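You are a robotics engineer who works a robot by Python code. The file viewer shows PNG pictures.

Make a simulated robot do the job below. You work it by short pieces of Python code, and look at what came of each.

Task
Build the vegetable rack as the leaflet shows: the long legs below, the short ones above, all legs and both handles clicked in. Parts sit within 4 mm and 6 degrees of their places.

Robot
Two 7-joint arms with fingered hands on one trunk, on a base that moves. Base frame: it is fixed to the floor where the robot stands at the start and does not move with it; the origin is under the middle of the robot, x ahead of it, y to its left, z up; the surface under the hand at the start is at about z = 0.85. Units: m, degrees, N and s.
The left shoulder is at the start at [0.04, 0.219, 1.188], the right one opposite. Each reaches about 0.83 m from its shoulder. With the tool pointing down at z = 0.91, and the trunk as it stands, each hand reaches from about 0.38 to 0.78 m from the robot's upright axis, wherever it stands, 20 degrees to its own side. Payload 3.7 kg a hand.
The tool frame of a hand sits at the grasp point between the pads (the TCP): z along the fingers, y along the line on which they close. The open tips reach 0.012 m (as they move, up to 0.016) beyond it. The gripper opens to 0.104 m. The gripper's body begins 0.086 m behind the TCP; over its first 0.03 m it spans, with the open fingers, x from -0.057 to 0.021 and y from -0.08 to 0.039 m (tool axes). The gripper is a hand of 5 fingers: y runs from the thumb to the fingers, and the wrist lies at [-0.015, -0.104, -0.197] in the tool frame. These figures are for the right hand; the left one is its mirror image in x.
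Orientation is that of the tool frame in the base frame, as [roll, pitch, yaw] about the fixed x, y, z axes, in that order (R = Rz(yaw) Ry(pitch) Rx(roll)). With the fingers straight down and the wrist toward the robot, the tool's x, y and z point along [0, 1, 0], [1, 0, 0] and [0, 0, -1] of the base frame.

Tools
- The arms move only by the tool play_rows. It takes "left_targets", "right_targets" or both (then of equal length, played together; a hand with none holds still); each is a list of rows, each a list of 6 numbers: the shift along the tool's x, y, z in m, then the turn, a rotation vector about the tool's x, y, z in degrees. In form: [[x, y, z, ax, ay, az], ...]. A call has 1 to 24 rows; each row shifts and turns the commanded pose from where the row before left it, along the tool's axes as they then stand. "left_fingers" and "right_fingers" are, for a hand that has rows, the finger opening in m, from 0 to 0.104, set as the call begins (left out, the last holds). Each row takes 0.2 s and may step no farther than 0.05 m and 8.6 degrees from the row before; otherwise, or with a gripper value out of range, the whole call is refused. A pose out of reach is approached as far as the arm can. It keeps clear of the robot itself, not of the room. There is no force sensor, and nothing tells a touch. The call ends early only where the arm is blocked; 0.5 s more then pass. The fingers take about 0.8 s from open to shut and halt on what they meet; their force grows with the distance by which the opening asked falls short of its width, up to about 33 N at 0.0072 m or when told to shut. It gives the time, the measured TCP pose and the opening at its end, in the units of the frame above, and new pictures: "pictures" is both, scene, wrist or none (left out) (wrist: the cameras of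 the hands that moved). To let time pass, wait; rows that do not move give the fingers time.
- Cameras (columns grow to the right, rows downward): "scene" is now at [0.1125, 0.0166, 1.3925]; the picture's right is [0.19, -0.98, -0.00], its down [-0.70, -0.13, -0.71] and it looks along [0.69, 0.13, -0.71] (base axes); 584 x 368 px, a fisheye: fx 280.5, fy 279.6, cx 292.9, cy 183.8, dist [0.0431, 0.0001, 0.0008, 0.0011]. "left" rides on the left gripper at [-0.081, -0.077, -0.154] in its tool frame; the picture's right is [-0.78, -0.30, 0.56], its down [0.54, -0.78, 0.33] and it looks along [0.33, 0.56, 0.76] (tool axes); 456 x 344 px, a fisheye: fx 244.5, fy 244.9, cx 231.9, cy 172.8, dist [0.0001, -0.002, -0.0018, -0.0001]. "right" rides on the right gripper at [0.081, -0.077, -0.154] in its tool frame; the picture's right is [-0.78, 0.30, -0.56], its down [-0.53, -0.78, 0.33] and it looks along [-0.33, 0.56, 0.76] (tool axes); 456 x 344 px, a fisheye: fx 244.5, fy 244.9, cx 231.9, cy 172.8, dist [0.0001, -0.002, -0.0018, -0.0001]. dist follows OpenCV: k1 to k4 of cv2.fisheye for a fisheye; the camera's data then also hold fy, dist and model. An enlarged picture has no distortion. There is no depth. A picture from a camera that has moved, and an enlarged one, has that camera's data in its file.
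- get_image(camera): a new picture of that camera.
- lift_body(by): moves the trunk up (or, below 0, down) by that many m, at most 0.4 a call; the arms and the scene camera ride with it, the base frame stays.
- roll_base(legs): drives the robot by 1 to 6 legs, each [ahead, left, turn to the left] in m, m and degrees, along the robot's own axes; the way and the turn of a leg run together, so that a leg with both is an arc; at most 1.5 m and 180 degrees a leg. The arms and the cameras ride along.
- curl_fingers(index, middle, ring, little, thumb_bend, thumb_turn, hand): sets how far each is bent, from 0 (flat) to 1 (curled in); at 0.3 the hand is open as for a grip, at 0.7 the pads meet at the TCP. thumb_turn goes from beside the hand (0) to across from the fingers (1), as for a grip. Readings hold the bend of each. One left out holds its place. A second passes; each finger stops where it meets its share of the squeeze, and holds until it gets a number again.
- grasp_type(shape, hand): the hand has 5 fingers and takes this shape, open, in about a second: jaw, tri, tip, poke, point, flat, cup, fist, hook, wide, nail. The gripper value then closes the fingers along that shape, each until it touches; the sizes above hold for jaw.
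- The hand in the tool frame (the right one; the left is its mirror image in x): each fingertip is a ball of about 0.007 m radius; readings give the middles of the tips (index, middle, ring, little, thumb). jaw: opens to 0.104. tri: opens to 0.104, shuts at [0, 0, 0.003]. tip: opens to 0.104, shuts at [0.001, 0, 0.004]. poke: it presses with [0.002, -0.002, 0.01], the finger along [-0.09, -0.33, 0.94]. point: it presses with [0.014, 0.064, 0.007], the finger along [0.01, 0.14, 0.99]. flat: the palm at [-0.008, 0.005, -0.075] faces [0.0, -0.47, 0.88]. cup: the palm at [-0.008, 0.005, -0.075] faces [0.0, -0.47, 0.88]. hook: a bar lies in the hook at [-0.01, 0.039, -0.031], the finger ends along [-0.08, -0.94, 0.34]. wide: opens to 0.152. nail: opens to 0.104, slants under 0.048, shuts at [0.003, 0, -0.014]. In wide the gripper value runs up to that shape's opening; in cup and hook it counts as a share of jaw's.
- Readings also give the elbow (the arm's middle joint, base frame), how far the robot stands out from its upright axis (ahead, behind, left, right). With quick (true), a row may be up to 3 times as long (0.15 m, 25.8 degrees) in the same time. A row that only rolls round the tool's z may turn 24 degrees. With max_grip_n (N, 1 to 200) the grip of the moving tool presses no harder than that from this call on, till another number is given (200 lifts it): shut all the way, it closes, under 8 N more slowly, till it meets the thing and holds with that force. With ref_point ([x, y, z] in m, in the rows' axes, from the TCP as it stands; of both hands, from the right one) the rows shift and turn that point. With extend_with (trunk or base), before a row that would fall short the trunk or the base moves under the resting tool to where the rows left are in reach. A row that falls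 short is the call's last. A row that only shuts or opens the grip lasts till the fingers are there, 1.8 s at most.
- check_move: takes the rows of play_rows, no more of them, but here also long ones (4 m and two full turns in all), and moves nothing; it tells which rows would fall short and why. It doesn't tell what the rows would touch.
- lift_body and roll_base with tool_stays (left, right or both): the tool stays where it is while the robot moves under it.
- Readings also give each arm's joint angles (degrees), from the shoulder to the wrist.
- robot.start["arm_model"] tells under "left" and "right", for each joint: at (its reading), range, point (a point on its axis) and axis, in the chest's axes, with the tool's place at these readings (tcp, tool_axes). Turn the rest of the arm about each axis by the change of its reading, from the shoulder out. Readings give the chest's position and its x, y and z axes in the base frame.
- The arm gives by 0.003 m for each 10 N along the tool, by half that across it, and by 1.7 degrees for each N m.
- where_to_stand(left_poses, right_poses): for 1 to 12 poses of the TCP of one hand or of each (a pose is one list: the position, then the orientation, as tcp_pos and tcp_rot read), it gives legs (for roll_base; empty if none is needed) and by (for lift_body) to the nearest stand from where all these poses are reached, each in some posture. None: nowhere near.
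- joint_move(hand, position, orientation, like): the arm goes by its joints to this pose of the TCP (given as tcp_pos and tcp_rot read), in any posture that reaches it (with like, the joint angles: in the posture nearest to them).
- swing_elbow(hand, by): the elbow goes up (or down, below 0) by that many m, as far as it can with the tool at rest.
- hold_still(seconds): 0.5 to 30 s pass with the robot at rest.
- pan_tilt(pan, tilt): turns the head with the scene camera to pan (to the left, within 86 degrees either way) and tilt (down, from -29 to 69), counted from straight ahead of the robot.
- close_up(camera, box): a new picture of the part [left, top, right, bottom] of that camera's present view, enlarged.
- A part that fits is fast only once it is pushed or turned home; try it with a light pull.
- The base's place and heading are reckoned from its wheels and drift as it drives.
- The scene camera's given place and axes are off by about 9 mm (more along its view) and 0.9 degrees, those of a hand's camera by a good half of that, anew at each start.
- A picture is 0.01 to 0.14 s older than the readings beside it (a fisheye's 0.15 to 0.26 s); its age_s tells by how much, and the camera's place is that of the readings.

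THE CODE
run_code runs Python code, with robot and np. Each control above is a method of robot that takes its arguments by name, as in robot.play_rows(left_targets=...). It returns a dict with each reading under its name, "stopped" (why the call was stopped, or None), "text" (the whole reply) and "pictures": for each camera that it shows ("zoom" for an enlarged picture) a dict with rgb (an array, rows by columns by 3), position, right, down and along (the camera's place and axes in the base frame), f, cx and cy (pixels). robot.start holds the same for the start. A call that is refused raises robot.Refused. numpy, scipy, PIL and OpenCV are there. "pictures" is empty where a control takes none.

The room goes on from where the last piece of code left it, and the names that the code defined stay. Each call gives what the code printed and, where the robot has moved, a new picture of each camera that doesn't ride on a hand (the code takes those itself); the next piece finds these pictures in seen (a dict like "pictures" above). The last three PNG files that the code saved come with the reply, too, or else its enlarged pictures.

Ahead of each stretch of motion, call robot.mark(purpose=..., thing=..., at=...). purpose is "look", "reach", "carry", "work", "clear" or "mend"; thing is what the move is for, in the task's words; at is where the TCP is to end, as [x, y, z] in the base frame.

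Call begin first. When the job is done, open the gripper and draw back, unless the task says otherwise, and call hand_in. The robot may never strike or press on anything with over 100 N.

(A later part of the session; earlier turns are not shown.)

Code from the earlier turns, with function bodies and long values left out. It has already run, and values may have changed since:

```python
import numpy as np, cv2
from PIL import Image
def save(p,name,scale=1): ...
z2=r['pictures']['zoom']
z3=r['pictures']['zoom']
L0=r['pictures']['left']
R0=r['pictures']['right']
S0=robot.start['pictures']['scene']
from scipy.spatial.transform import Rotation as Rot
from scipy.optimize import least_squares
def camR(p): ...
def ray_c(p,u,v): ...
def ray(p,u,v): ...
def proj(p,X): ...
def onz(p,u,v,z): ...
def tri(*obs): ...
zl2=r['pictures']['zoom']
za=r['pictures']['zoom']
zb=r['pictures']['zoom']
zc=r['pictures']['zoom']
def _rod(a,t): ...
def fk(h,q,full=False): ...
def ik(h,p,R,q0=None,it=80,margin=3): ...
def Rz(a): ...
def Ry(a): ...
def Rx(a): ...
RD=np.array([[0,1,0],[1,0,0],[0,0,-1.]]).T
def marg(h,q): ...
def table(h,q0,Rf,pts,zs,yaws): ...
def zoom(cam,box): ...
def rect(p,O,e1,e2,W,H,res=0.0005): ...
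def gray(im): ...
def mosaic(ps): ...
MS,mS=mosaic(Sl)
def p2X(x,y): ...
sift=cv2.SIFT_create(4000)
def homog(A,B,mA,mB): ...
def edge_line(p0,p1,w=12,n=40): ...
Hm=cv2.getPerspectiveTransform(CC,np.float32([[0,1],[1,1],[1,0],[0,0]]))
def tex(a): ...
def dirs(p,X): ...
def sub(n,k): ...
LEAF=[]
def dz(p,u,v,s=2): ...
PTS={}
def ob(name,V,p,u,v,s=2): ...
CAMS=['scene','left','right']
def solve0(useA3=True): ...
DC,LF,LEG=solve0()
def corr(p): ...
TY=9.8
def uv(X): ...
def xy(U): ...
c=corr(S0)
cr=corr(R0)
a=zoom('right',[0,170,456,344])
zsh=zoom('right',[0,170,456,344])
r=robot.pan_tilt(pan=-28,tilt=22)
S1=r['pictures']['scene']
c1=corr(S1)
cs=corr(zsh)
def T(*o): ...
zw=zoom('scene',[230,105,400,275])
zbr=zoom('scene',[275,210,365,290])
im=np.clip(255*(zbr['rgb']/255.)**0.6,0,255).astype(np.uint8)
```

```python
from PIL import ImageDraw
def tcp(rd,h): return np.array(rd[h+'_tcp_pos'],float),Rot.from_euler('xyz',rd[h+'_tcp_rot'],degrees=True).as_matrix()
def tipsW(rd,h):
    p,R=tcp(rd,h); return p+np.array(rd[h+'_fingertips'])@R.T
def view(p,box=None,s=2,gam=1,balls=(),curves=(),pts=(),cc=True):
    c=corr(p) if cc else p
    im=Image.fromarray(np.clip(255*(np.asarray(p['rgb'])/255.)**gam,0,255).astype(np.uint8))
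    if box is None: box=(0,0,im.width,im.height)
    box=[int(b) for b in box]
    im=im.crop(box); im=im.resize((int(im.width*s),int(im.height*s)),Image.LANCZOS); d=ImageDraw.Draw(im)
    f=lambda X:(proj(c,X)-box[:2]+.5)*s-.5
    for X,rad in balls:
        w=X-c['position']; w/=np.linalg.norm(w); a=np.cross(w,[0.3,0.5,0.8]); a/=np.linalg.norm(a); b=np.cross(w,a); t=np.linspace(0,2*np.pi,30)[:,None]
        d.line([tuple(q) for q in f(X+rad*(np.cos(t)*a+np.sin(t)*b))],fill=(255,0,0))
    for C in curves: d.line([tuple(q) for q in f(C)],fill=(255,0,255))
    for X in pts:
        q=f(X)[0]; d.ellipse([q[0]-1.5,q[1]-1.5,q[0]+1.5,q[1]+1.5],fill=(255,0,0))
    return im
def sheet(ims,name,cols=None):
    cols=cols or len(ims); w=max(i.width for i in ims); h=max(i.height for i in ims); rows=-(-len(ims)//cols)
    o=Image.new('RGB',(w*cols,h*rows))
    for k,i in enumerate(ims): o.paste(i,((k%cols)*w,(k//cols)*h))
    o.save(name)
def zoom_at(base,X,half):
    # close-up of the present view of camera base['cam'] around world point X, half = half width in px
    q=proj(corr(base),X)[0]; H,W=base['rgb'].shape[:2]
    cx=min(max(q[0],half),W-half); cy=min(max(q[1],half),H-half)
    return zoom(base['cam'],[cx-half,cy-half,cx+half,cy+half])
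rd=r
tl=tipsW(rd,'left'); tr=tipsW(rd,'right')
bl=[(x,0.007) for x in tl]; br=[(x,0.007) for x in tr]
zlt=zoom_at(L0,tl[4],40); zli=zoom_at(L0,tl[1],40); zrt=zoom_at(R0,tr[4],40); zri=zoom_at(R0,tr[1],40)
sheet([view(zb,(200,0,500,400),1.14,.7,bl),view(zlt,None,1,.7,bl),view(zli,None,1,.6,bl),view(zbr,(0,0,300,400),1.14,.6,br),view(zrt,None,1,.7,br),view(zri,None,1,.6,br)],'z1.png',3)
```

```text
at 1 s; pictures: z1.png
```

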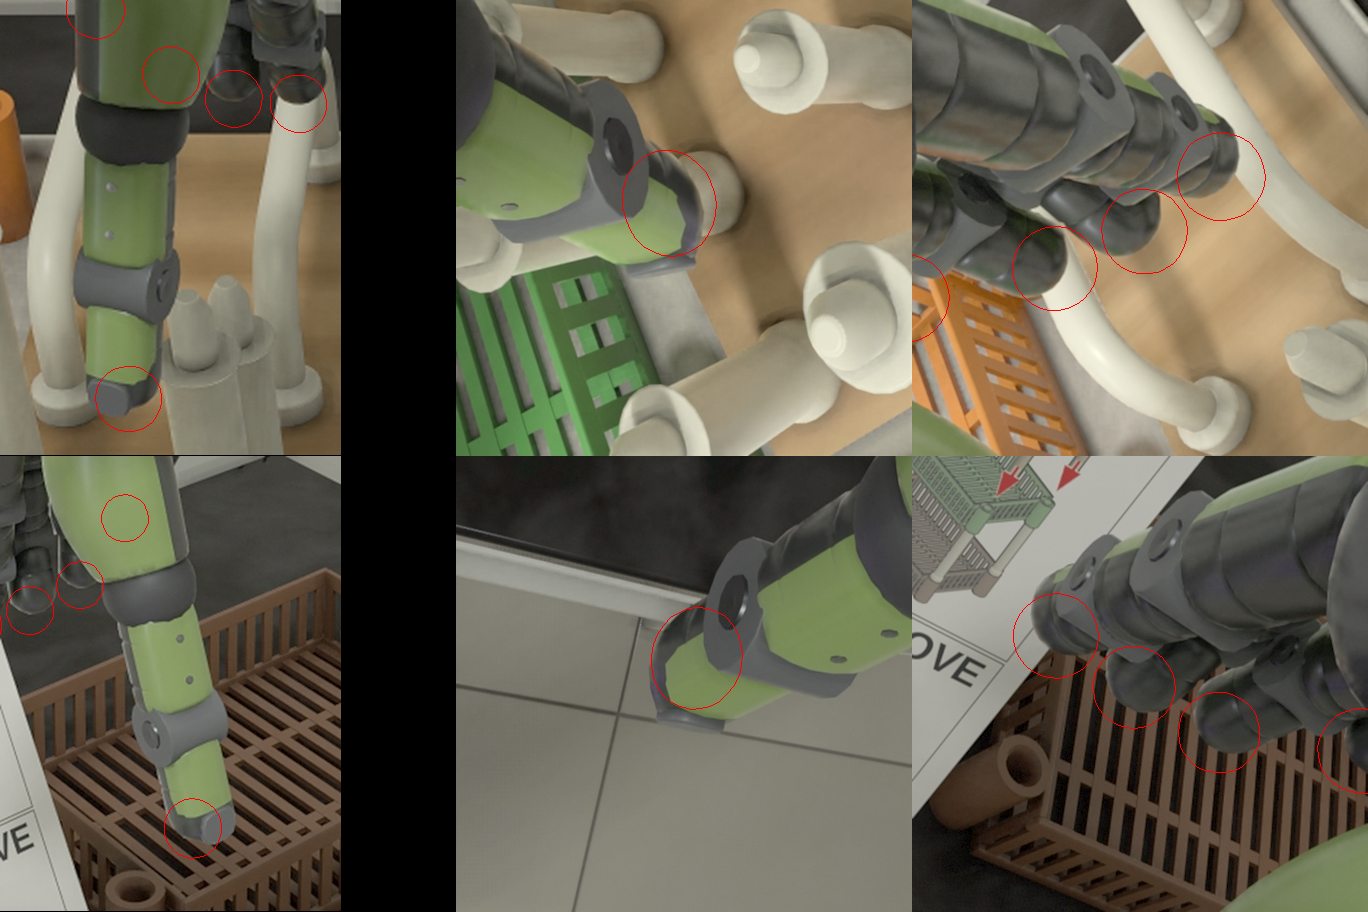

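```python
LW,LH=0.42,0.30
TW,TH=1050,750
Ht=np.array([[TW,0,0],[0,-TH,TH],[0,0,1.]])@Hm
TPL=cv2.warpPerspective(MS,Ht,(TW,TH),flags=cv2.INTER_CUBIC)
kT,dT=sift.detectAndCompute(cv2.equalizeHist(gray(TPL)),None)
ST={0:np.zeros(3)}   # station -> (dx,dy,dyaw) odometry frame to world
def st2w(s,X):
    d=ST[s]; return np.asarray(X)@Rz(np.degrees(d[2])).T+np.r_[d[:2],0]
def w2st(s,X):
    d=ST[s]; return (np.asarray(X)-np.r_[d[:2],0])@Rz(np.degrees(d[2]))
def leafX(l,t):
    E1=np.array([np.sin(l[3]),-np.cos(l[3]),0]);E2=np.array([np.cos(l[3])*np.sin(l[4]),np.sin(l[3])*np.sin(l[4]),np.cos(l[4])])
    return l[:3]+t[:,:1]*l[5]*E1+t[:,1:]*l[6]*E2
def leafmatch(p,st,n=16,pad=60):
    c=corr(p); a,b=np.meshgrid(np.arange(-pad,TW+pad),np.arange(-pad,TH+pad)); t=np.c_[a.ravel()/TW,1-b.ravel()/TH]
    X=w2st(st,leafX(LF,t)); q=proj(c,X).reshape(*a.shape,2).astype(np.float32); front=(((X-c['position'])@c['along'])>0.02).reshape(a.shape)
    H_,W_=p['rgb'].shape[:2]; m=front&(q[...,0]>3)&(q[...,1]>3)&(q[...,0]<W_-4)&(q[...,1]<H_-4)
    im=cv2.remap(gray(np.asarray(p['rgb']).astype(np.uint8)),q[...,0],q[...,1],cv2.INTER_CUBIC); im[~m]=np.median(im[m]) if m.any() else 0
    k,d=sift.detectAndCompute(cv2.equalizeHist(im),m.astype(np.uint8))
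    if d is None or len(k)<10: return None
    ms=[x for x,y in cv2.BFMatcher().knnMatch(dT,d,k=2) if x.distance<0.8*y.distance]
    if len(ms)<12: return None
    A=np.float32([kT[x.queryIdx].pt for x in ms]); B=np.float32([k[x.trainIdx].pt for x in ms])-pad
    ok=np.linalg.norm(A-B,axis=1)<160; A=A[ok];B=B[ok]
    if len(A)<12: return None
    Hh,inl=cv2.findHomography(A,B,cv2.RANSAC,1.5)
    if Hh is None or inl.sum()<15: return None
    A=A[inl.ravel()>0]; idx=[0]
    for _ in range(n-1): idx.append(int(np.argmax(np.min(np.linalg.norm(A[:,None]-A[idx][None],axis=2),1))))
    A=A[idx]; B=cv2.perspectiveTransform(A[None],Hh)[0]
    f=lambda Z:np.c_[Z[:,0]/TW,1-Z[:,1]/TH]
    return f(A),dirs(c,w2st(st,leafX(LF,f(B)))),int(inl.sum()),float(np.linalg.norm(A-B,axis=1).mean()*0.4)
VIEWS=[]
def addview(p,st,rd=None):
    V=dict(cam=p['cam'],position=np.array(p['position']),R=camR(p),st=st,leaf=[],pts=[],hand=[],rd=rd); VIEWS.append(V); return V
vS0=addview(S0,0,robot.start); vL0=addview(L0,0,robot.start); vR0=addview(R0,0,robot.start); vS1=addview(S1,0,rd)
mp={id(S0):vS0,id(L0):vL0,id(R0):vR0}
for V,t,d in LEAF: mp[id(V)]['leaf'].append((t,d))
for n in PTS:
    for V,d in PTS[n]: mp[id(V)]['pts'].append((n,d))
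zz=zoom('scene',[100,195,305,368]); m=leafmatch(zz,0,24); print(m[2:]); vS1['leaf'].append(m[:2])
vS0['hand']+=[('left','s1',dz(zb,596,329)),('left','s2',dz(zb,592,413)),('right','s1',dz(z3,301,216,1)),('right','s2',dz(z3,297,242,1))]
vL0['hand']+=[('left','s1',dz(zl2,210,601)),('left','s2',dz(zlt,54,207,1))]
vR0['hand']+=[('right','s1',dz(zrt,433,177,1)),('right','s2',dz(zrt,382,203,1))]
vS1['hand']+=[('right','s1',dz(zbr,317,321)),('right','s2',dz(zbr,334,394))]
def boardpts(b):
    x0,y0,yaw,du,dv,zl_,zs_,bx,by,bw,bl,bz=b; U=np.array([np.cos(yaw),np.sin(yaw),0]);W=np.array([-np.sin(yaw),np.cos(yaw),0]); P={}
    for j,c in enumerate('RL'):
        for i in range(4): P[c+str(i+1)]=np.array([x0,y0,zl_ if (i+j)%2==0 else zs_])+U*du*i+W*dv*j
    P['bFR']=np.array([bx,by,bz]);P['bFL']=P['bFR']+W*bw;P['bBR']=P['bFR']+U*bl
    return P
BD=np.array([0.4631,0.1752,0.1711,0.049,0.0695,1.0213,0.9863,0.4474,0.153,0.1093,0.3862,0.8814]); HP=np.array([0,-.07,-.045,0,-.07,-.035])
def rv2R(r):
    t=np.linalg.norm(r); return _rod(r/t,t) if t>1e-12 else np.eye(3)
def BA(verbose=True):
    global DC,LF,BD,HP,LEG
    sts=sorted(s for s in ST if s!=0); nV=len(VIEWS); o1=43; o2=o1+3*len(sts)
    x0=np.r_[np.concatenate([np.r_[DC[c][0],DC[c][1]] for c in CAMS]),LF,BD,HP,np.ravel([ST[s] for s in sts]),np.zeros(6*nV)]
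    def vres(x,i):
        V=VIEWS[i]; ci=CAMS.index(V['cam']); e=x[o2+6*i:o2+6*i+6]
        o=V['position']+V['R']@x[6*ci:6*ci+3]+e[:3]; R=rv2R(e[3:])@V['R']@rv2R(x[6*ci+3:6*ci+6]); r=[e[:3]/0.0005,e[3:]/np.radians(0.08)]
        for h,n,d in V['hand']:
            k=37 if n=='s1' else 40; p,Rt=tcp(V['rd'],h); c=(p+Rt@(x[k:k+3]*[-1 if h=='left' else 1,1,1])-o)@R; L=np.linalg.norm(c); r.append((c/L-d)*L/0.0008)
        if V['st']:
            s=x[o1+3*sts.index(V['st']):][:3]; Q=_rod(np.array([0,0,1.]),s[2]); o=Q@o+np.r_[s[:2],0]; R=Q@R
        for t,d in V['leaf']:
            c=(leafX(x[18:25],t)-o)@R; c/=np.linalg.norm(c,axis=1)[:,None]; r.append(((c-d)/0.0006).ravel())
        if V['pts']:
            P=boardpts(x[25:37])
            for n,d in V['pts']:
                c=(P[n]-o)@R; c/=np.linalg.norm(c); r.append((c-d)/0.0012)
        return np.concatenate(r)
    def pri(x):
        r=[]
        for i,c in enumerate(CAMS):
            s=1 if c=='scene' else .55; r+=[x[6*i:6*i+3]/(np.array([.005,.005,.009])*s),x[6*i+3:6*i+6]/np.radians(.6*s)]
        r.append((x[o1:o2])/0.3)
        return np.concatenate(r)
    def f(x): return np.concatenate([pri(x)]+[vres(x,i) for i in range(nV)])
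    def jac(x):
        f0=f(x); J=np.zeros((len(f0),len(x))); h=1e-6
        for k in range(o2):
            y=x.copy(); y[k]+=h; J[:,k]=(f(y)-f0)/h
        off=len(pri(x))
        for i in range(nV):
            r0=vres(x,i)
            for k in range(o2+6*i,o2+6*i+6):
                y=x.copy(); y[k]+=h; J[off:off+len(r0),k]=(vres(y,i)-r0)/h
            off+=len(r0)
        return J
    s=least_squares(f,x0,jac,x_scale=0.01,loss='soft_l1',f_scale=2,max_nfev=25); x=s.x; sd=np.sqrt(np.diag(np.linalg.inv(s.jac.T@s.jac)))
    DC={c:(x[6*i:6*i+3].copy(),x[6*i+3:6*i+6].copy()) for i,c in enumerate(CAMS)}; LF=x[18:25].copy(); BD=x[25:37].copy(); HP=x[37:43].copy(); LEG=boardpts(BD)
    for k,sx in enumerate(sts): ST[sx]=x[o1+3*k:o1+3*k+3].copy()
    for i,V in enumerate(VIEWS): V['e']=x[o2+6*i:o2+6*i+6].copy()
    if verbose:
        for i,c in enumerate(CAMS): print(c,(DC[c][0]*1000).round(1),np.degrees(DC[c][1]).round(2),'sd',(sd[6*i:6*i+3]*1000).round(1),np.degrees(sd[6*i+3:6*i+6]).round(2))
        print('leaf',LF,np.degrees(LF[3:5])); print('board',BD,np.degrees(BD[2]),'sd',sd[25:32]); print('hp',HP)
        for sx in sts: print('st',sx,ST[sx][:2],np.degrees(ST[sx][2]))
        for i,V in enumerate(VIEWS):
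            rr=vres(x,i); print(i,V['cam'],V['st'],(V['e'][:3]*1000).round(1),np.degrees(V['e'][3:]).round(2),'rms %.2f max %.1f'%(np.sqrt(np.mean(rr[6:]**2)),np.abs(rr[6:]).max()))
BA()
```

```text
(385, 2.524810791015625)
scene [ 10.9   1.5 -10.2] [ 0.57 -0.21  0.61] sd [1.  1.8 1.8] [0.13 0.11 0.08]
left [ 1.   1.4 11.7] [ 0.28  0.17 -0.29] sd [1.4 1.4 3.5] [0.13 0.13 0.11]
right [-0.2 -1.   0.9] [-0.73 -0.49 -0.3 ] sd [1.4 1.6 2.9] [0.17 0.11 0.11]
leaf [0.5425 0.0838 0.853  0.164  0.5247 0.4235 0.3025] [ 9.3945 30.0641]
board [0.4653 0.1776 0.1721 0.0496 0.0705 1.0131 0.9776 0.449  0.1549 0.1109 0.3905 0.8713] 9.860407996786387 sd [0.0027 0.0017 0.0022 0.0004 0.0006 0.0036 0.0038]
hp [-0.0003 -0.0504 -0.0431 -0.0015 -0.0539 -0.0329]
0 scene 0 [-0.2  0.   0.3] [-0.   -0.01 -0.03] rms 0.35 max 1.8
1 left 0 [-0.   0.  -0.1] [-0.02 -0.01  0.  ] rms 0.29 max 2.0
2 right 0 [0. 0. 0.] [0.   0.04 0.  ] rms 0.23 max 0.7
3 scene 0 [ 0.2 -0.2 -0.2] [0.   0.   0.03] rms 0.23 max 1.1
at 1 s; pictures: 038_zoom.png
```

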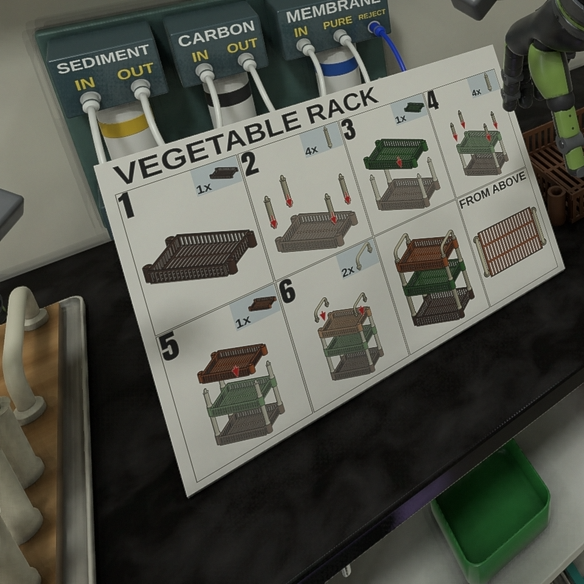

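```python
from scipy.spatial.transform import Slerp
RD_=rd; CMD={h:tcp(rd,h) for h in('left','right')}; CURST=0
def meas(h): return tcp(RD_,h)
def ang(Ra,Rb): return np.degrees(np.linalg.norm(Rot.from_matrix(Ra.T@Rb).as_rotvec()))
def plan(start,wps,v=0.045,w=8.0,rad=0.04,n=None,ease=True):
    """wps: list of (pos,R or None[,vmax]); returns poses, one a row, corners rounded"""
    P=[np.array(start[0],float)];Rs=[start[1]];Vs=[]
    for q in wps:
        P.append(np.array(q[0],float)); Rs.append(Rs[-1] if q[1] is None else q[1]); Vs.append(q[2] if len(q)>2 else v)
    L=[max(np.linalg.norm(P[i+1]-P[i]),ang(Rs[i],Rs[i+1])/w*Vs[i],1e-6) for i in range(len(Vs))]; S=np.r_[0,np.cumsum(L)]
    s=np.linspace(0,S[-1],1200); X=np.array([np.interp(s,S,np.array(P)[:,k]) for k in range(3)]).T
    lin=lambda t:np.array([np.interp(t,S,np.array(P)[:,k]) for k in range(3)])
    for i in range(1,len(P)-1):
        d=min(rad,L[i-1]*.5,L[i]*.5); m=np.abs(s-S[i])<d; t=((s[m]-S[i]+d)/(2*d))[:,None]
        X[m]=(1-t)**2*lin(S[i]-d)+2*t*(1-t)*P[i]+t**2*lin(S[i]+d)
    vv=np.array(Vs)[np.clip(np.searchsorted(S,s,side='right')-1,0,len(Vs)-1)].astype(float); ds=s[1]; acc=0.02
    if ease: vv[0]=vv[-1]=0.003
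    for i in range(1,len(s)): vv[i]=min(vv[i],np.sqrt(vv[i-1]**2+2*acc*ds))
    for i in range(len(s)-2,-1,-1): vv[i]=min(vv[i],np.sqrt(vv[i+1]**2+2*acc*ds))
    t=np.r_[0,np.cumsum(2*ds/(vv[1:]+vv[:-1]))]; N=max(int(np.ceil(t[-1])),1,n or 0)
    sk=np.interp(np.linspace(0,t[-1],N+1)[1:],t,s); sl=Slerp(S,Rot.from_matrix(Rs))
    return [(np.array([np.interp(a,s,X[:,k]) for k in range(3)]),sl(min(a,S[-1])).as_matrix()) for a in sk]
def torows(start,poses):
    p,R=start; out=[]
    for q,Q in poses:
        out.append([float(x) for x in np.r_[R.T@(q-p),Rot.from_matrix(R.T@Q).as_rotvec(degrees=True)]]); p,R=q,Q
    return out
def status(hs=('left','right')):
    for h in hs:
        p,R=meas(h); print(h,'t=%.1f'%RD_['clock'],p,RD_[h+'_tcp_rot'],'w',RD_[h+'_gripper_width'],'meas-cmd mm',((p-CMD[h][0])*1000).round(1),'deg',Rot.from_matrix(R@CMD[h][1].T).as_rotvec(degrees=True).round(1),'q',RD_[h+'_joint angles'])
def play(left=None,right=None,lf=None,rf=None,check=False,quiet=False,**kw):
    global RD_
    ps={h:list(x) for h,x in(('left',left),('right',right)) if x is not None}; N=max(len(x) for x in ps.values())
    for h in ps:
        ps[h]+= [ps[h][-1] if ps[h] else CMD[h]]*(N-len(ps[h]))
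    if check:
        a={h+'_targets':torows(CMD[h],ps[h][:24]) for h in ps}; r=robot.check_move(**a); print(N,'rows:',r['text']); return r
    for k in range(0,N,24):
        a={h+'_targets':torows(CMD[h],ps[h][k:k+24]) for h in ps}
        if lf is not None and 'left' in ps: a['left_fingers']=lf
        if rf is not None and 'right' in ps: a['right_fingers']=rf
        r=robot.play_rows(**a,**kw); RD_=r
        for h in ps: CMD[h]=ps[h][k:k+24][-1]
        if r['stopped']:
            print('STOPPED',r['stopped']); status(ps)
            for h in ps: CMD[h]=meas(h)
            raise RuntimeError('stopped')
    if not quiet: status(ps)
    return r
def ride(r):
    global RD_
    old={h:meas(h) for h in CMD}; RD_=r
    for h in CMD:
        p0,R0_=old[h]; p1,R1=meas(h); Q=R1@R0_.T; CMD[h]=(p1+Q@(CMD[h][0]-p0),Q@CMD[h][1])
    if r['stopped']: print('STOPPED',r['stopped'])
def pic(cam):
    p=robot.get_image(camera=cam)['pictures'][cam]; p['cam']=cam; return p
def head(pan,tilt):
    global RD_
    r=robot.pan_tilt(pan=float(pan),tilt=float(tilt)); RD_=r; p=r['pictures']['scene']; p['cam']='scene'; return p
def chest(): return np.array(RD_['chest position']),np.array(RD_['chest axes']).T
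def ikw(h,p,R,q0=None,ch=None):
    c,C=ch or chest(); q,e,a=ik(h,C.T@(p-c),C.T@R,RD_[h+'_joint angles'] if q0 is None else q0); el=c+C@fk(h,q,True)[2][3]
    return q.round(0),round(e*1000,1),round(a,1),round(marg(h,q)),el.round(2)
def mark(p,t,at): robot.mark(purpose=p,thing=t,at=[round(float(x),4) for x in at])
TY=9.85; RT=Rz(TY)@RD
for yaw in (0,10,25): print(yaw,ikw('right',LEG['R1']-[0,0,.035],Rz(yaw)@RD),ikw('right',LEG['R1']+[0,0,.05],Rz(yaw)@RD))
print(ikw('left',LEG['L2']-[0,0,.035],RT))
play(right=plan(CMD['right'],[(np.array([.45,-.02,1.13]),RT),(LEG['R1']+[0,0,.05],None),(LEG['R1']-[0,0,.035],None)]),left=plan(CMD['left'],[(np.array([.47,.40,1.17]),RT)]),check=True)
# leg dimensions from the enlarged scene picture
ca=corr(za); X=LEG['R1']
def circ(c,r,ax=(0,0,1),n=48):
    ax=np.array(ax,float); a=np.cross(ax,[1,0,0.]); a/=np.linalg.norm(a); b=np.cross(ax,a); t=np.linspace(0,2*np.pi,n)[:,None]; return c+r*(np.cos(t)*a+np.sin(t)*b)
def zon(c,u,v,X):
    o,d=ray(c,u,v); t=(X[:2]-o[:2])@d[:2]/(d[:2]@d[:2]); P=o+d*t; return P[2],np.linalg.norm(P[:2]-X[:2]),t
for n,(u,v) in dict(tip=(793,212),flange=(813,323),flL=(724,330),flR=(902,316),pegL=(760,290),pegR=(853,285),bodyL=(790,570),bodyR=(936,545),colL=(841,868),colR=(1003,868),colC=(922,873)).items(): print(n,np.round(zon(ca,u/2,v/2,X),4))
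```

```text
0 (array([  96.,  -13.,  -98.,   78., -120.,   84.,  -84.]), np.float64(0.0), np.float64(0.0), 10, array([ 0.34, -0.13,  1.22])) (array([ 108.,  -13.,  -96.,   77., -107.,   84.,  -88.]), np.float64(0.0), np.float64(0.0), 10, array([ 0.33, -0.13,  1.28]))
10 (array([  96.,  -10.,  -99.,   82., -120.,   77.,  -92.]), np.float64(0.0), np.float64(0.0), 13, array([ 0.35, -0.15,  1.22])) (array([ 108.,   -9.,  -96.,   80., -108.,   79.,  -96.]), np.float64(0.0), np.float64(0.0), 14, array([ 0.34, -0.15,  1.28]))
25 (array([  96.,   -5.,  -99.,   85., -119.,   67., -105.]), np.float64(0.0), np.float64(0.0), 18, array([ 0.35, -0.17,  1.22])) (array([ 107.,   -5.,  -95.,   83., -107.,   70., -111.]), np.float64(0.0), np.float64(0.0), 18, array([ 0.34, -0.17,  1.28]))
(array([ 84.,  60., -86., 116.,  53., -76.,  70.]), np.float64(0.0), np.float64(0.0), 28, array([0.22, 0.48, 1.17]))
14 rows: every row is in reach
left fingertips at the last pose, as now bent (base frame): [[0.526, 0.404, 1.169], [0.524, 0.421, 1.168], [0.523, 0.438, 1.172], [0.517, 0.452, 1.191], [0.41, 0.39, 1.17]]
right fingertips at the last pose, as now bent (base frame): [[0.521, 0.193, 0.977], [0.525, 0.177, 0.976], [0.528, 0.16, 0.98], [0.528, 0.145, 0.999], [0.407, 0.167, 0.978]]
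tip [1.012  0.0002 0.5552]
flange [0.9919 0.0004 0.5694]
flL [0.9941 0.0116 0.5677]
flR [0.9902 0.0109 0.5705]
pegL [0.9997 0.0061 0.5638]
pegR [0.9973 0.0054 0.5655]
bodyL [0.9461 0.0099 0.6029]
bodyR [0.945  0.01   0.6038]
colL [0.8795 0.0118 0.6544]
colR [0.8709 0.0112 0.6612]
colC [0.8736 0.0005 0.6591]
at 1 s; pictures: scene
```

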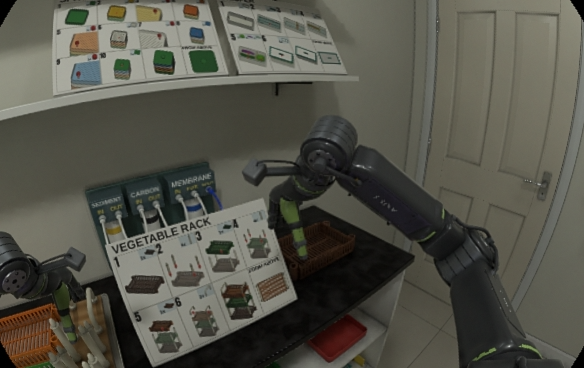

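```python
def gpos(h,X,R,dz):  # TCP for a leg whose tip is X
    return np.array(X)+[0,0,dz]-R@np.array([0.002 if h=='left' else -0.002,0,0])
g=gpos('left',LEG['L2'],RT,-0.033)
mark('reach','long leg',g)
S2=head(20,48)
play(left=plan(CMD['left'],[(gpos('left',LEG['L2'],RT,0.028),RT)],v=0.03,n=5),lf=0.046)
def shot(cam,st=None,leaf=True):
    p=pic(cam); V=addview(p,CURST if st is None else st,RD_); p['V']=V
    if leaf:
        c=corr(p); t=np.array([[a,b] for a in np.linspace(0,1,15) for b in np.linspace(0,1,11)]); X=w2st(V['st'],leafX(LF,t)); q=proj(c,X); H_,W_=p['rgb'].shape[:2]
        ok=(q[:,0]>0)&(q[:,1]>0)&(q[:,0]<W_)&(q[:,1]<H_)
        if ok.sum()>12:
            q=q[ok]; lo=q.min(0);hi=q.max(0); bs=[]
            nx,ny=np.ceil((hi-lo)/150).astype(int)
            for i in range(nx):
                for j in range(ny):
                    a=lo+(hi-lo)*[i/nx,j/ny]; b=lo+(hi-lo)*[(i+1)/nx,(j+1)/ny]
                    if ((q>a)&(q<b)).all(1).sum()<8: continue
                    m=leafmatch(zoom(cam,[*a,*b]),V['st'],10)
                    if m: V['leaf'].append(m[:2]); bs.append((m[2],round(m[3],1)))
            print(cam,'leaflet matches',bs)
    if not V['leaf']: VIEWS.pop()
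    return p
S2=shot('scene'); L1_=shot('left')
BA()
zs=zoom_at(S2,LEG['L2'],45); zh=zoom_at(L1_,LEG['L2'],75)
tl=[(x,.007) for x in tipsW(RD_,'left')]
sheet([view(zs,None,1.3,.8,tl,pts=LEG.values()),view(zh,None,1.66,.8,tl,pts=LEG.values())],'z1.png'); print(RD_['left_fingertips'])
```

```text
left t=5.0 [0.5004 0.2531 1.0445] [179.9, -0.1, 100.0] w 0.0461 meas-cmd mm [-2.1 -0.5  3.4] deg [ 0.1 -0.1  0.1] q [73.4, 55.6, -58.4, 115.9, 55.2, -93.2, 60.6]
scene leaflet matches [(333, 0.6), (278, 0.8)]
left leaflet matches [(111, 2.7), (17, 3.1)]
scene [ 11.1   2.4 -10.4] [ 0.59 -0.22  0.62] sd [0.9 1.7 1.6] [0.12 0.09 0.07]
left [ 1.6  1.4 12.5] [ 0.27  0.13 -0.38] sd [1.4 1.4 3.4] [0.12 0.11 0.1 ]
right [-0.6 -0.6  0.8] [-0.74 -0.5  -0.32] sd [1.4 1.5 2.8] [0.16 0.11 0.11]
leaf [0.5418 0.0837 0.8529 0.1642 0.5251 0.4232 0.3023] [ 9.4065 30.0864]
board [0.4646 0.1775 0.1724 0.0496 0.0705 1.0128 0.9773 0.4483 0.1547 0.1108 0.3903 0.8711] 9.878037921677342 sd [0.0027 0.0016 0.0021 0.0004 0.0006 0.0035 0.0037]
hp [-0.0002 -0.051  -0.0426 -0.0014 -0.0545 -0.0324]
0 scene 0 [-0.   0.1  0.2] [-0.01 -0.   -0.  ] rms 0.34 max 1.8
1 left 0 [-0.9  0.2  0.4] [-0.01  0.04 -0.08] rms 0.29 max 2.0
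2 right 0 [ 0.  0. -0.] [0.   0.04 0.  ] rms 0.23 max 0.6
3 scene 0 [ 0.2 -0.3 -0.2] [-0.    0.01  0.03] rms 0.24 max 1.1
4 scene 0 [-0.2 -0.1  0.2] [ 0.02 -0.01 -0.03] rms 0.20 max 0.6
5 left 0 [ 0.9 -0.  -0.6] [-0.   -0.06  0.08] rms 0.55 max 1.5
[[-0.0056, 0.03, 0.0035], [0.0113, 0.0301, 0.004], [0.0274, 0.0302, 0.0001], [0.0419, 0.0321, -0.0111], [0.0004, -0.0312, 0.0033]]
at 5 s; pictures: scene, z1.png
```

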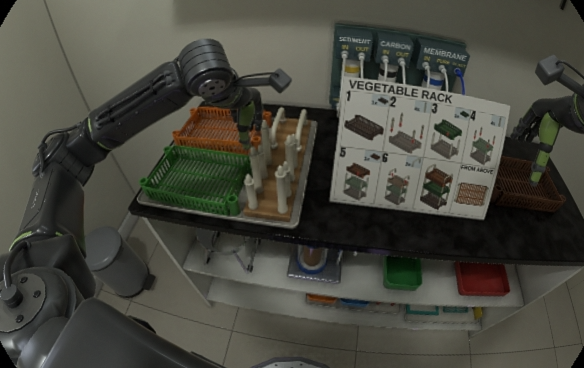

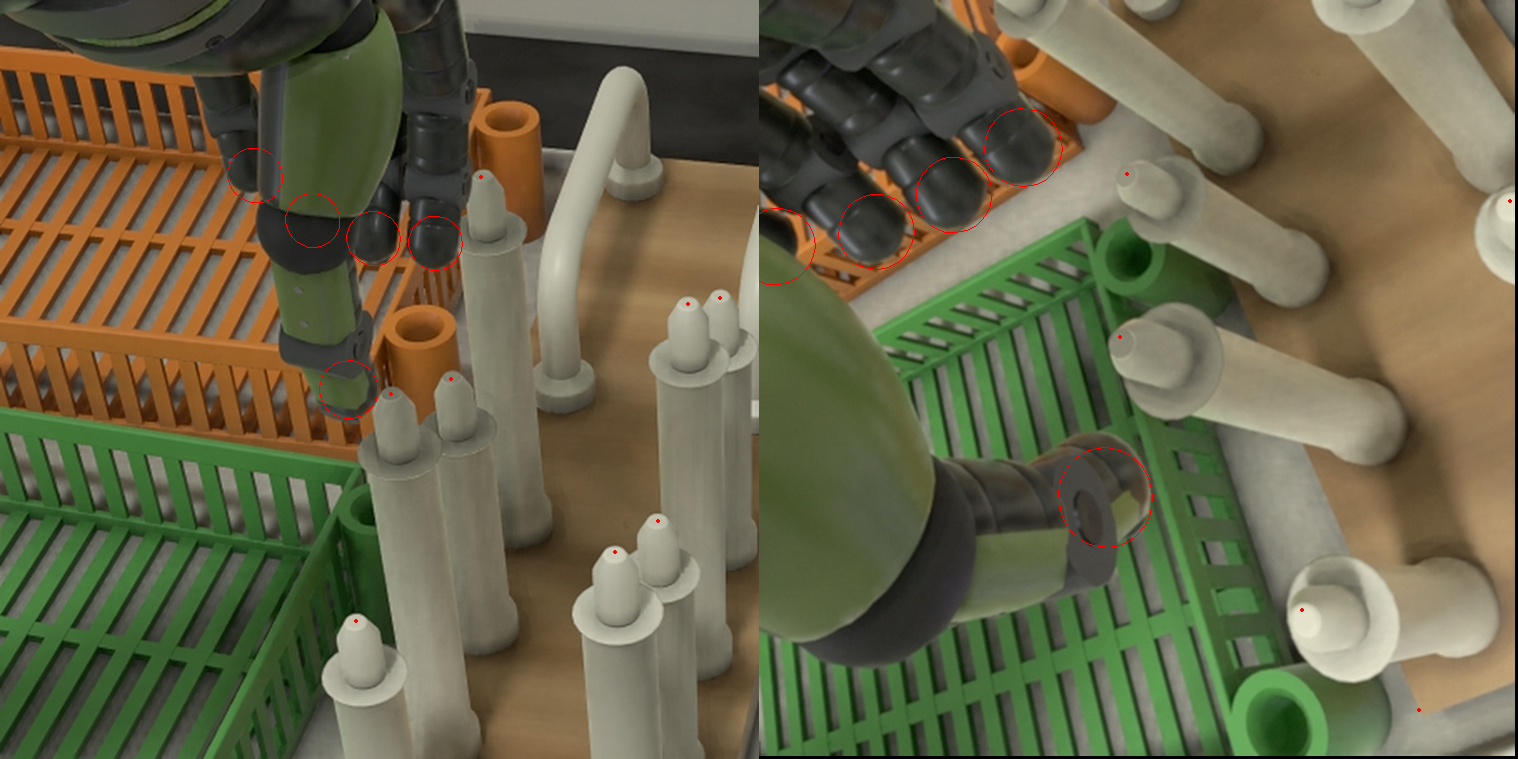

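```python
CAMT={}
for h,p in(('left',L0),('right',R0)):
    t,R=tcp(robot.start,h); CAMT[h]=(R.T@(p['position']-t),R.T@camR(p))
def tcp_from(p):
    t,Q=CAMT[p['cam']]; R=camR(p)@Q.T; return np.array(p['position'])-R@t,R
print(tcp_from(L1_)[0],meas('left')[0],CAMT['left'][0],CAMT['right'][0])
def off(h,p,R=None):   # command that should bring the measured TCP to p,R
    m,Rm=meas(h); return np.array(p)+CMD[h][0]-m,(CMD[h][1] if R is None else R)
g=gpos('left',LEG['L2'],RT,-0.033)
play(left=plan(CMD['left'],[off('left',g)],v=0.02))
print('want',g)
S3=pic('scene'); L2_=pic('left')
zs=zoom_at(S3,meas('left')[0],35); zh=zoom_at(L2_,meas('left')[0],65)
tl=[(x,.007) for x in tipsW(RD_,'left')]
sheet([view(zs,None,1.1,.8,tl,pts=LEG.values()),view(zh,None,1.4,.8,tl,pts=LEG.values())],'z1.png')
```

```text
[0.4991 0.2533 1.043 ] [0.5004 0.2531 1.0445] [-0.082  -0.0757 -0.1556] [ 0.081  -0.0758 -0.1543]
left t=6.3 [0.5001 0.2546 0.9797] [179.9, 0.0, 100.0] w 0.0461 meas-cmd mm [-3.7  0.6  3.3] deg [ 0.  -0.1  0.1] q [65.5, 57.4, -62.4, 116.8, 47.8, -85.0, 63.5]
want [0.5017 0.2535 0.9798]
at 6 s; pictures: scene, z1.png
```

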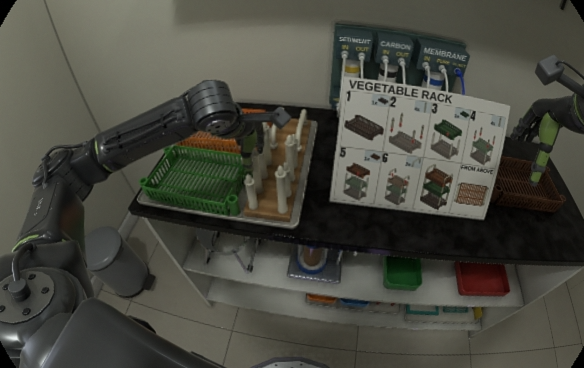

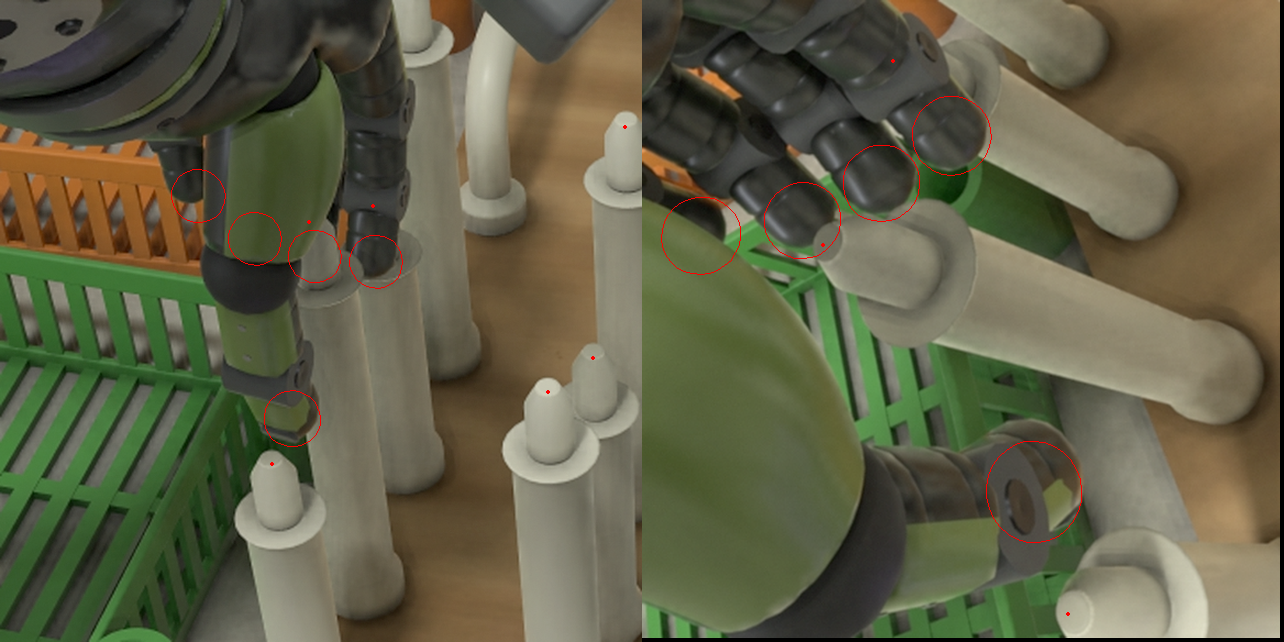

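```python
print(RD_['text'])
for k in range(2):
    p=pic('left'); t,R=tcp_from(p); print(t,Rot.from_matrix(R).as_euler('xyz',degrees=True),p['age_s'])
print(tcp_from(L2_)[0], tcp_from(zh)[0])
p=pic('right'); print(tcp_from(p)[0],meas('right')[0])
r=robot.check_move(left_targets=[[0,0,0,0,0,0]]); print(r['text']); print(tipsW(RD_,'left'))
print(S2['position'],S3['position'],seen['scene']['position'])
```

```text
clock: 6.3
left_tcp_pos: [0.5001, 0.2546, 0.9797]
left_tcp_rot: [179.9, 0.0, 100.0]
left_gripper_width: 0.0461
left_shape: jaw
left_bend: [0.52, 0.52, 0.52, 0.53, 0.52, 1.0]
left_fingertips: [[-0.0056, 0.03, 0.0035], [0.0113, 0.0301, 0.004], [0.0274, 0.0302, 0.0001], [0.0419, 0.0321, -0.0111], [0.0004, -0.0312, 0.0033]]
left_joint angles: [65.5, 57.4, -62.4, 116.8, 47.8, -85.0, 63.5]
left_elbow: [0.2144, 0.478, 1.1211]
right_tcp_pos: [0.5047, -0.2535, 1.1441]
right_tcp_rot: [-179.9, 0.0, 90.0]
right_gripper_width: 0.1034
right_shape: jaw
right_bend: [0.3, 0.3, 0.3, 0.3, 0.3, 0.97]
right_fingertips: [[0.0066, 0.0574, 0.0033], [-0.0113, 0.0595, 0.0046], [-0.0279, 0.0592, 0.0006], [-0.0425, 0.0575, -0.0189], [0.0007, -0.0582, 0.0018]]
right_joint angles: [80.6, 50.5, -46.6, 107.8, -115.3, 101.8, -136.3]
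right_elbow: [0.2549, -0.4567, 1.1716]
left joints allow a turn about the tool's z of: [210.0, -120.0]
trunk travel left (down, up): [-0.425, 0.046]
robot x, y, heading: [-0.0007, 0.0031, -0.2]
stands out: [0.581, 0.324, 0.551, 0.533]
chest position: [0.0016, 0.0007, 1.1905]
chest axes: [[1.0, 0.0, -0.0023], [0.0, 1.0, 0.0], [0.0023, 0.0, 1.0]]
head pan, tilt: [20.0, 47.9]
[0.4996 0.2543 0.9778] [179.9242   0.1535 100.0812] 0.185
[0.4996 0.2543 0.9778] [179.9242   0.1535 100.0812] 0.185
[0.4996 0.2543 0.9778] [0.4996 0.2543 0.9778]
[ 0.5048 -0.2535  1.144 ] [ 0.5047 -0.2535  1.1441]
every row is in reach
left fingertips at the last pose, as now bent (base frame): [[0.533, 0.253, 0.974], [0.531, 0.27, 0.974], [0.529, 0.286, 0.978], [0.527, 0.301, 0.99], [0.472, 0.249, 0.975]]
[[0.5306 0.2543 0.9763]
 [0.5278 0.271  0.9758]
 [0.5251 0.2868 0.9797]
 [0.5244 0.3014 0.9909]
 [0.4693 0.2496 0.9763]]
[0.1054 0.03   1.3879] [0.1053 0.03   1.3906] [0.1053 0.03   1.3906]
at 6 s; pictures: scene
```

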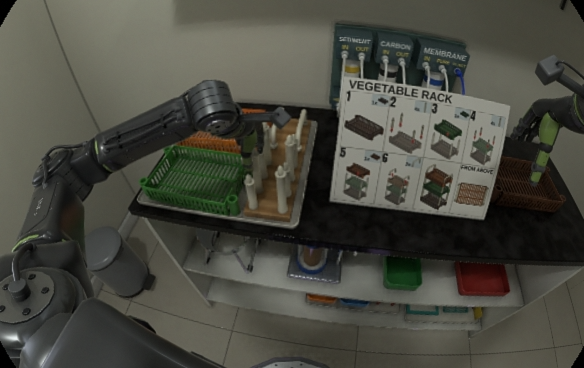

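```python
for h,sg in(('left',-1),('right',1)): CAMT[h]=(np.array([sg*.081,-.0765,-.154]),CAMT[h][1])
def grip(h,w,**kw):
    r=play(**{h:[CMD[h]]},**{h[0]+'f':w},**kw); print(RD_[h+'_fingertips']); return r
grip('left',0.0)
S3=pic('scene'); L2_=pic('left')
zs=zoom_at(S3,LEG['L2']-[0,0,.07],40); zh=zoom_at(L2_,LEG['L2']-[0,0,.06],65)
def legcurves(tip,ax=(0,0,1),Lb=0.12):
    ax=np.array(ax,float); return [circ(tip,.003,ax),circ(tip-.02*ax,.0115,ax),circ(tip-(.02+Lb)*ax,.0115,ax)]
tl=[(x,.007) for x in tipsW(RD_,'left')]
sheet([view(zs,None,1.1,.8,tl,legcurves(LEG['L2'])),view(zh,None,1.4,.8,tl,legcurves(LEG['L2']))],'z1.png')
```

```text
left t=8.0 [0.5001 0.2545 0.9801] [179.8, 0.0, 99.9] w 0.0099 meas-cmd mm [-3.7  0.5  3.7] deg [ 0.  -0.2  0. ] q [65.6, 57.4, -62.4, 116.8, 47.9, -85.1, 63.5]
[[-0.0062, 0.013, 0.0036], [0.0109, 0.0075, 0.0042], [0.0272, 0.0058, 0.0015], [0.0426, 0.0071, -0.013], [-0.001, -0.0191, 0.0026]]
at 8 s; pictures: scene, z1.png
```

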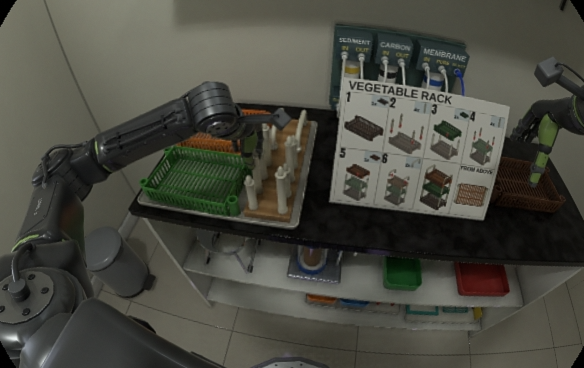

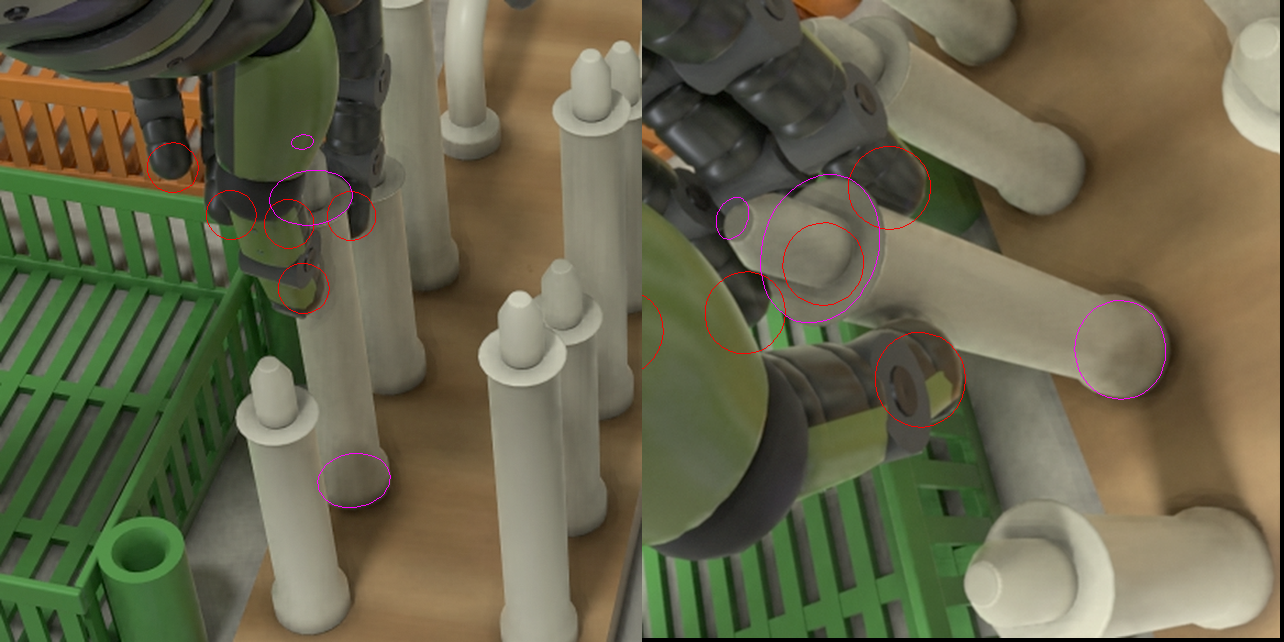

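```python
RR1=Rz(20)@RD
p0=CMD['left'][0]
lp=plan(CMD['left'],[(p0+[0,0,.035],None,.012),(p0+[0,0,.10],None),(np.array([.47,.40,1.15]),None)],v=0.04,rad=0.035)
rp=plan(CMD['right'],[(np.array([.46,.0,1.13]),Rz(12)@RD),(gpos('right',LEG['R1'],RR1,.075)-[0,.03,0],RR1),(gpos('right',LEG['R1'],RR1,.03),None)],v=0.045,rad=0.05)
print(len(lp),len(rp))
mark('reach','long legs',gpos('right',LEG['R1'],RR1,-.033))
play(left=lp,right=[CMD['right']]*2+rp,rf=0.046); print(RD_['left_fingertips'])
S4=shot('scene',leaf=False); L3_=shot('left',leaf=False); R3_=shot('right')
pl=meas('left')[0]
zs=zoom_at(S4,pl-[0,0,.06],45); zh=zoom_at(L3_,pl-[0,0,.05],65)
zs2=zoom_at(S4,LEG['R1'],35); zh2=zoom_at(R3_,LEG['R1'],75)
tl=[(x,.007) for x in tipsW(RD_,'left')]; tr=[(x,.007) for x in tipsW(RD_,'right')]
sheet([view(zs,None,1.1,.8,tl),view(zh,None,1.4,.8,tl),view(zs2,None,1.1,.8,tr,pts=LEG.values()),view(zh2,None,1.4,.8,tr,pts=LEG.values())],'z1.png',2)
```

```text
11 13
left t=12.2 [0.4701 0.4011 1.1513] [179.9, 0.0, 100.0] w 0.0012 meas-cmd mm [0.1 1.1 1.3] deg [ 0.  -0.1  0.1] q [83.3, 72.5, -49.3, 105.5, 72.8, -94.7, 36.1]
right t=12.2 [0.4635 0.1782 1.0471] [179.9, 0.0, 109.8] w 0.0458 meas-cmd mm [-0.4 -1.1  4.3] deg [ 0.  -0.1 -0.2] q [96.3, -5.7, -86.0, 84.8, -119.4, 81.8, -107.5]
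[[-0.0056, 0.0157, 0.0052], [0.0115, -0.002, 0.0003], [0.0268, 0.0016, 0.0007], [0.0435, 0.0032, -0.0125], [0.0001, -0.0115, 0.002]]
right leaflet matches []
at 12 s; pictures: scene, z1.png
```

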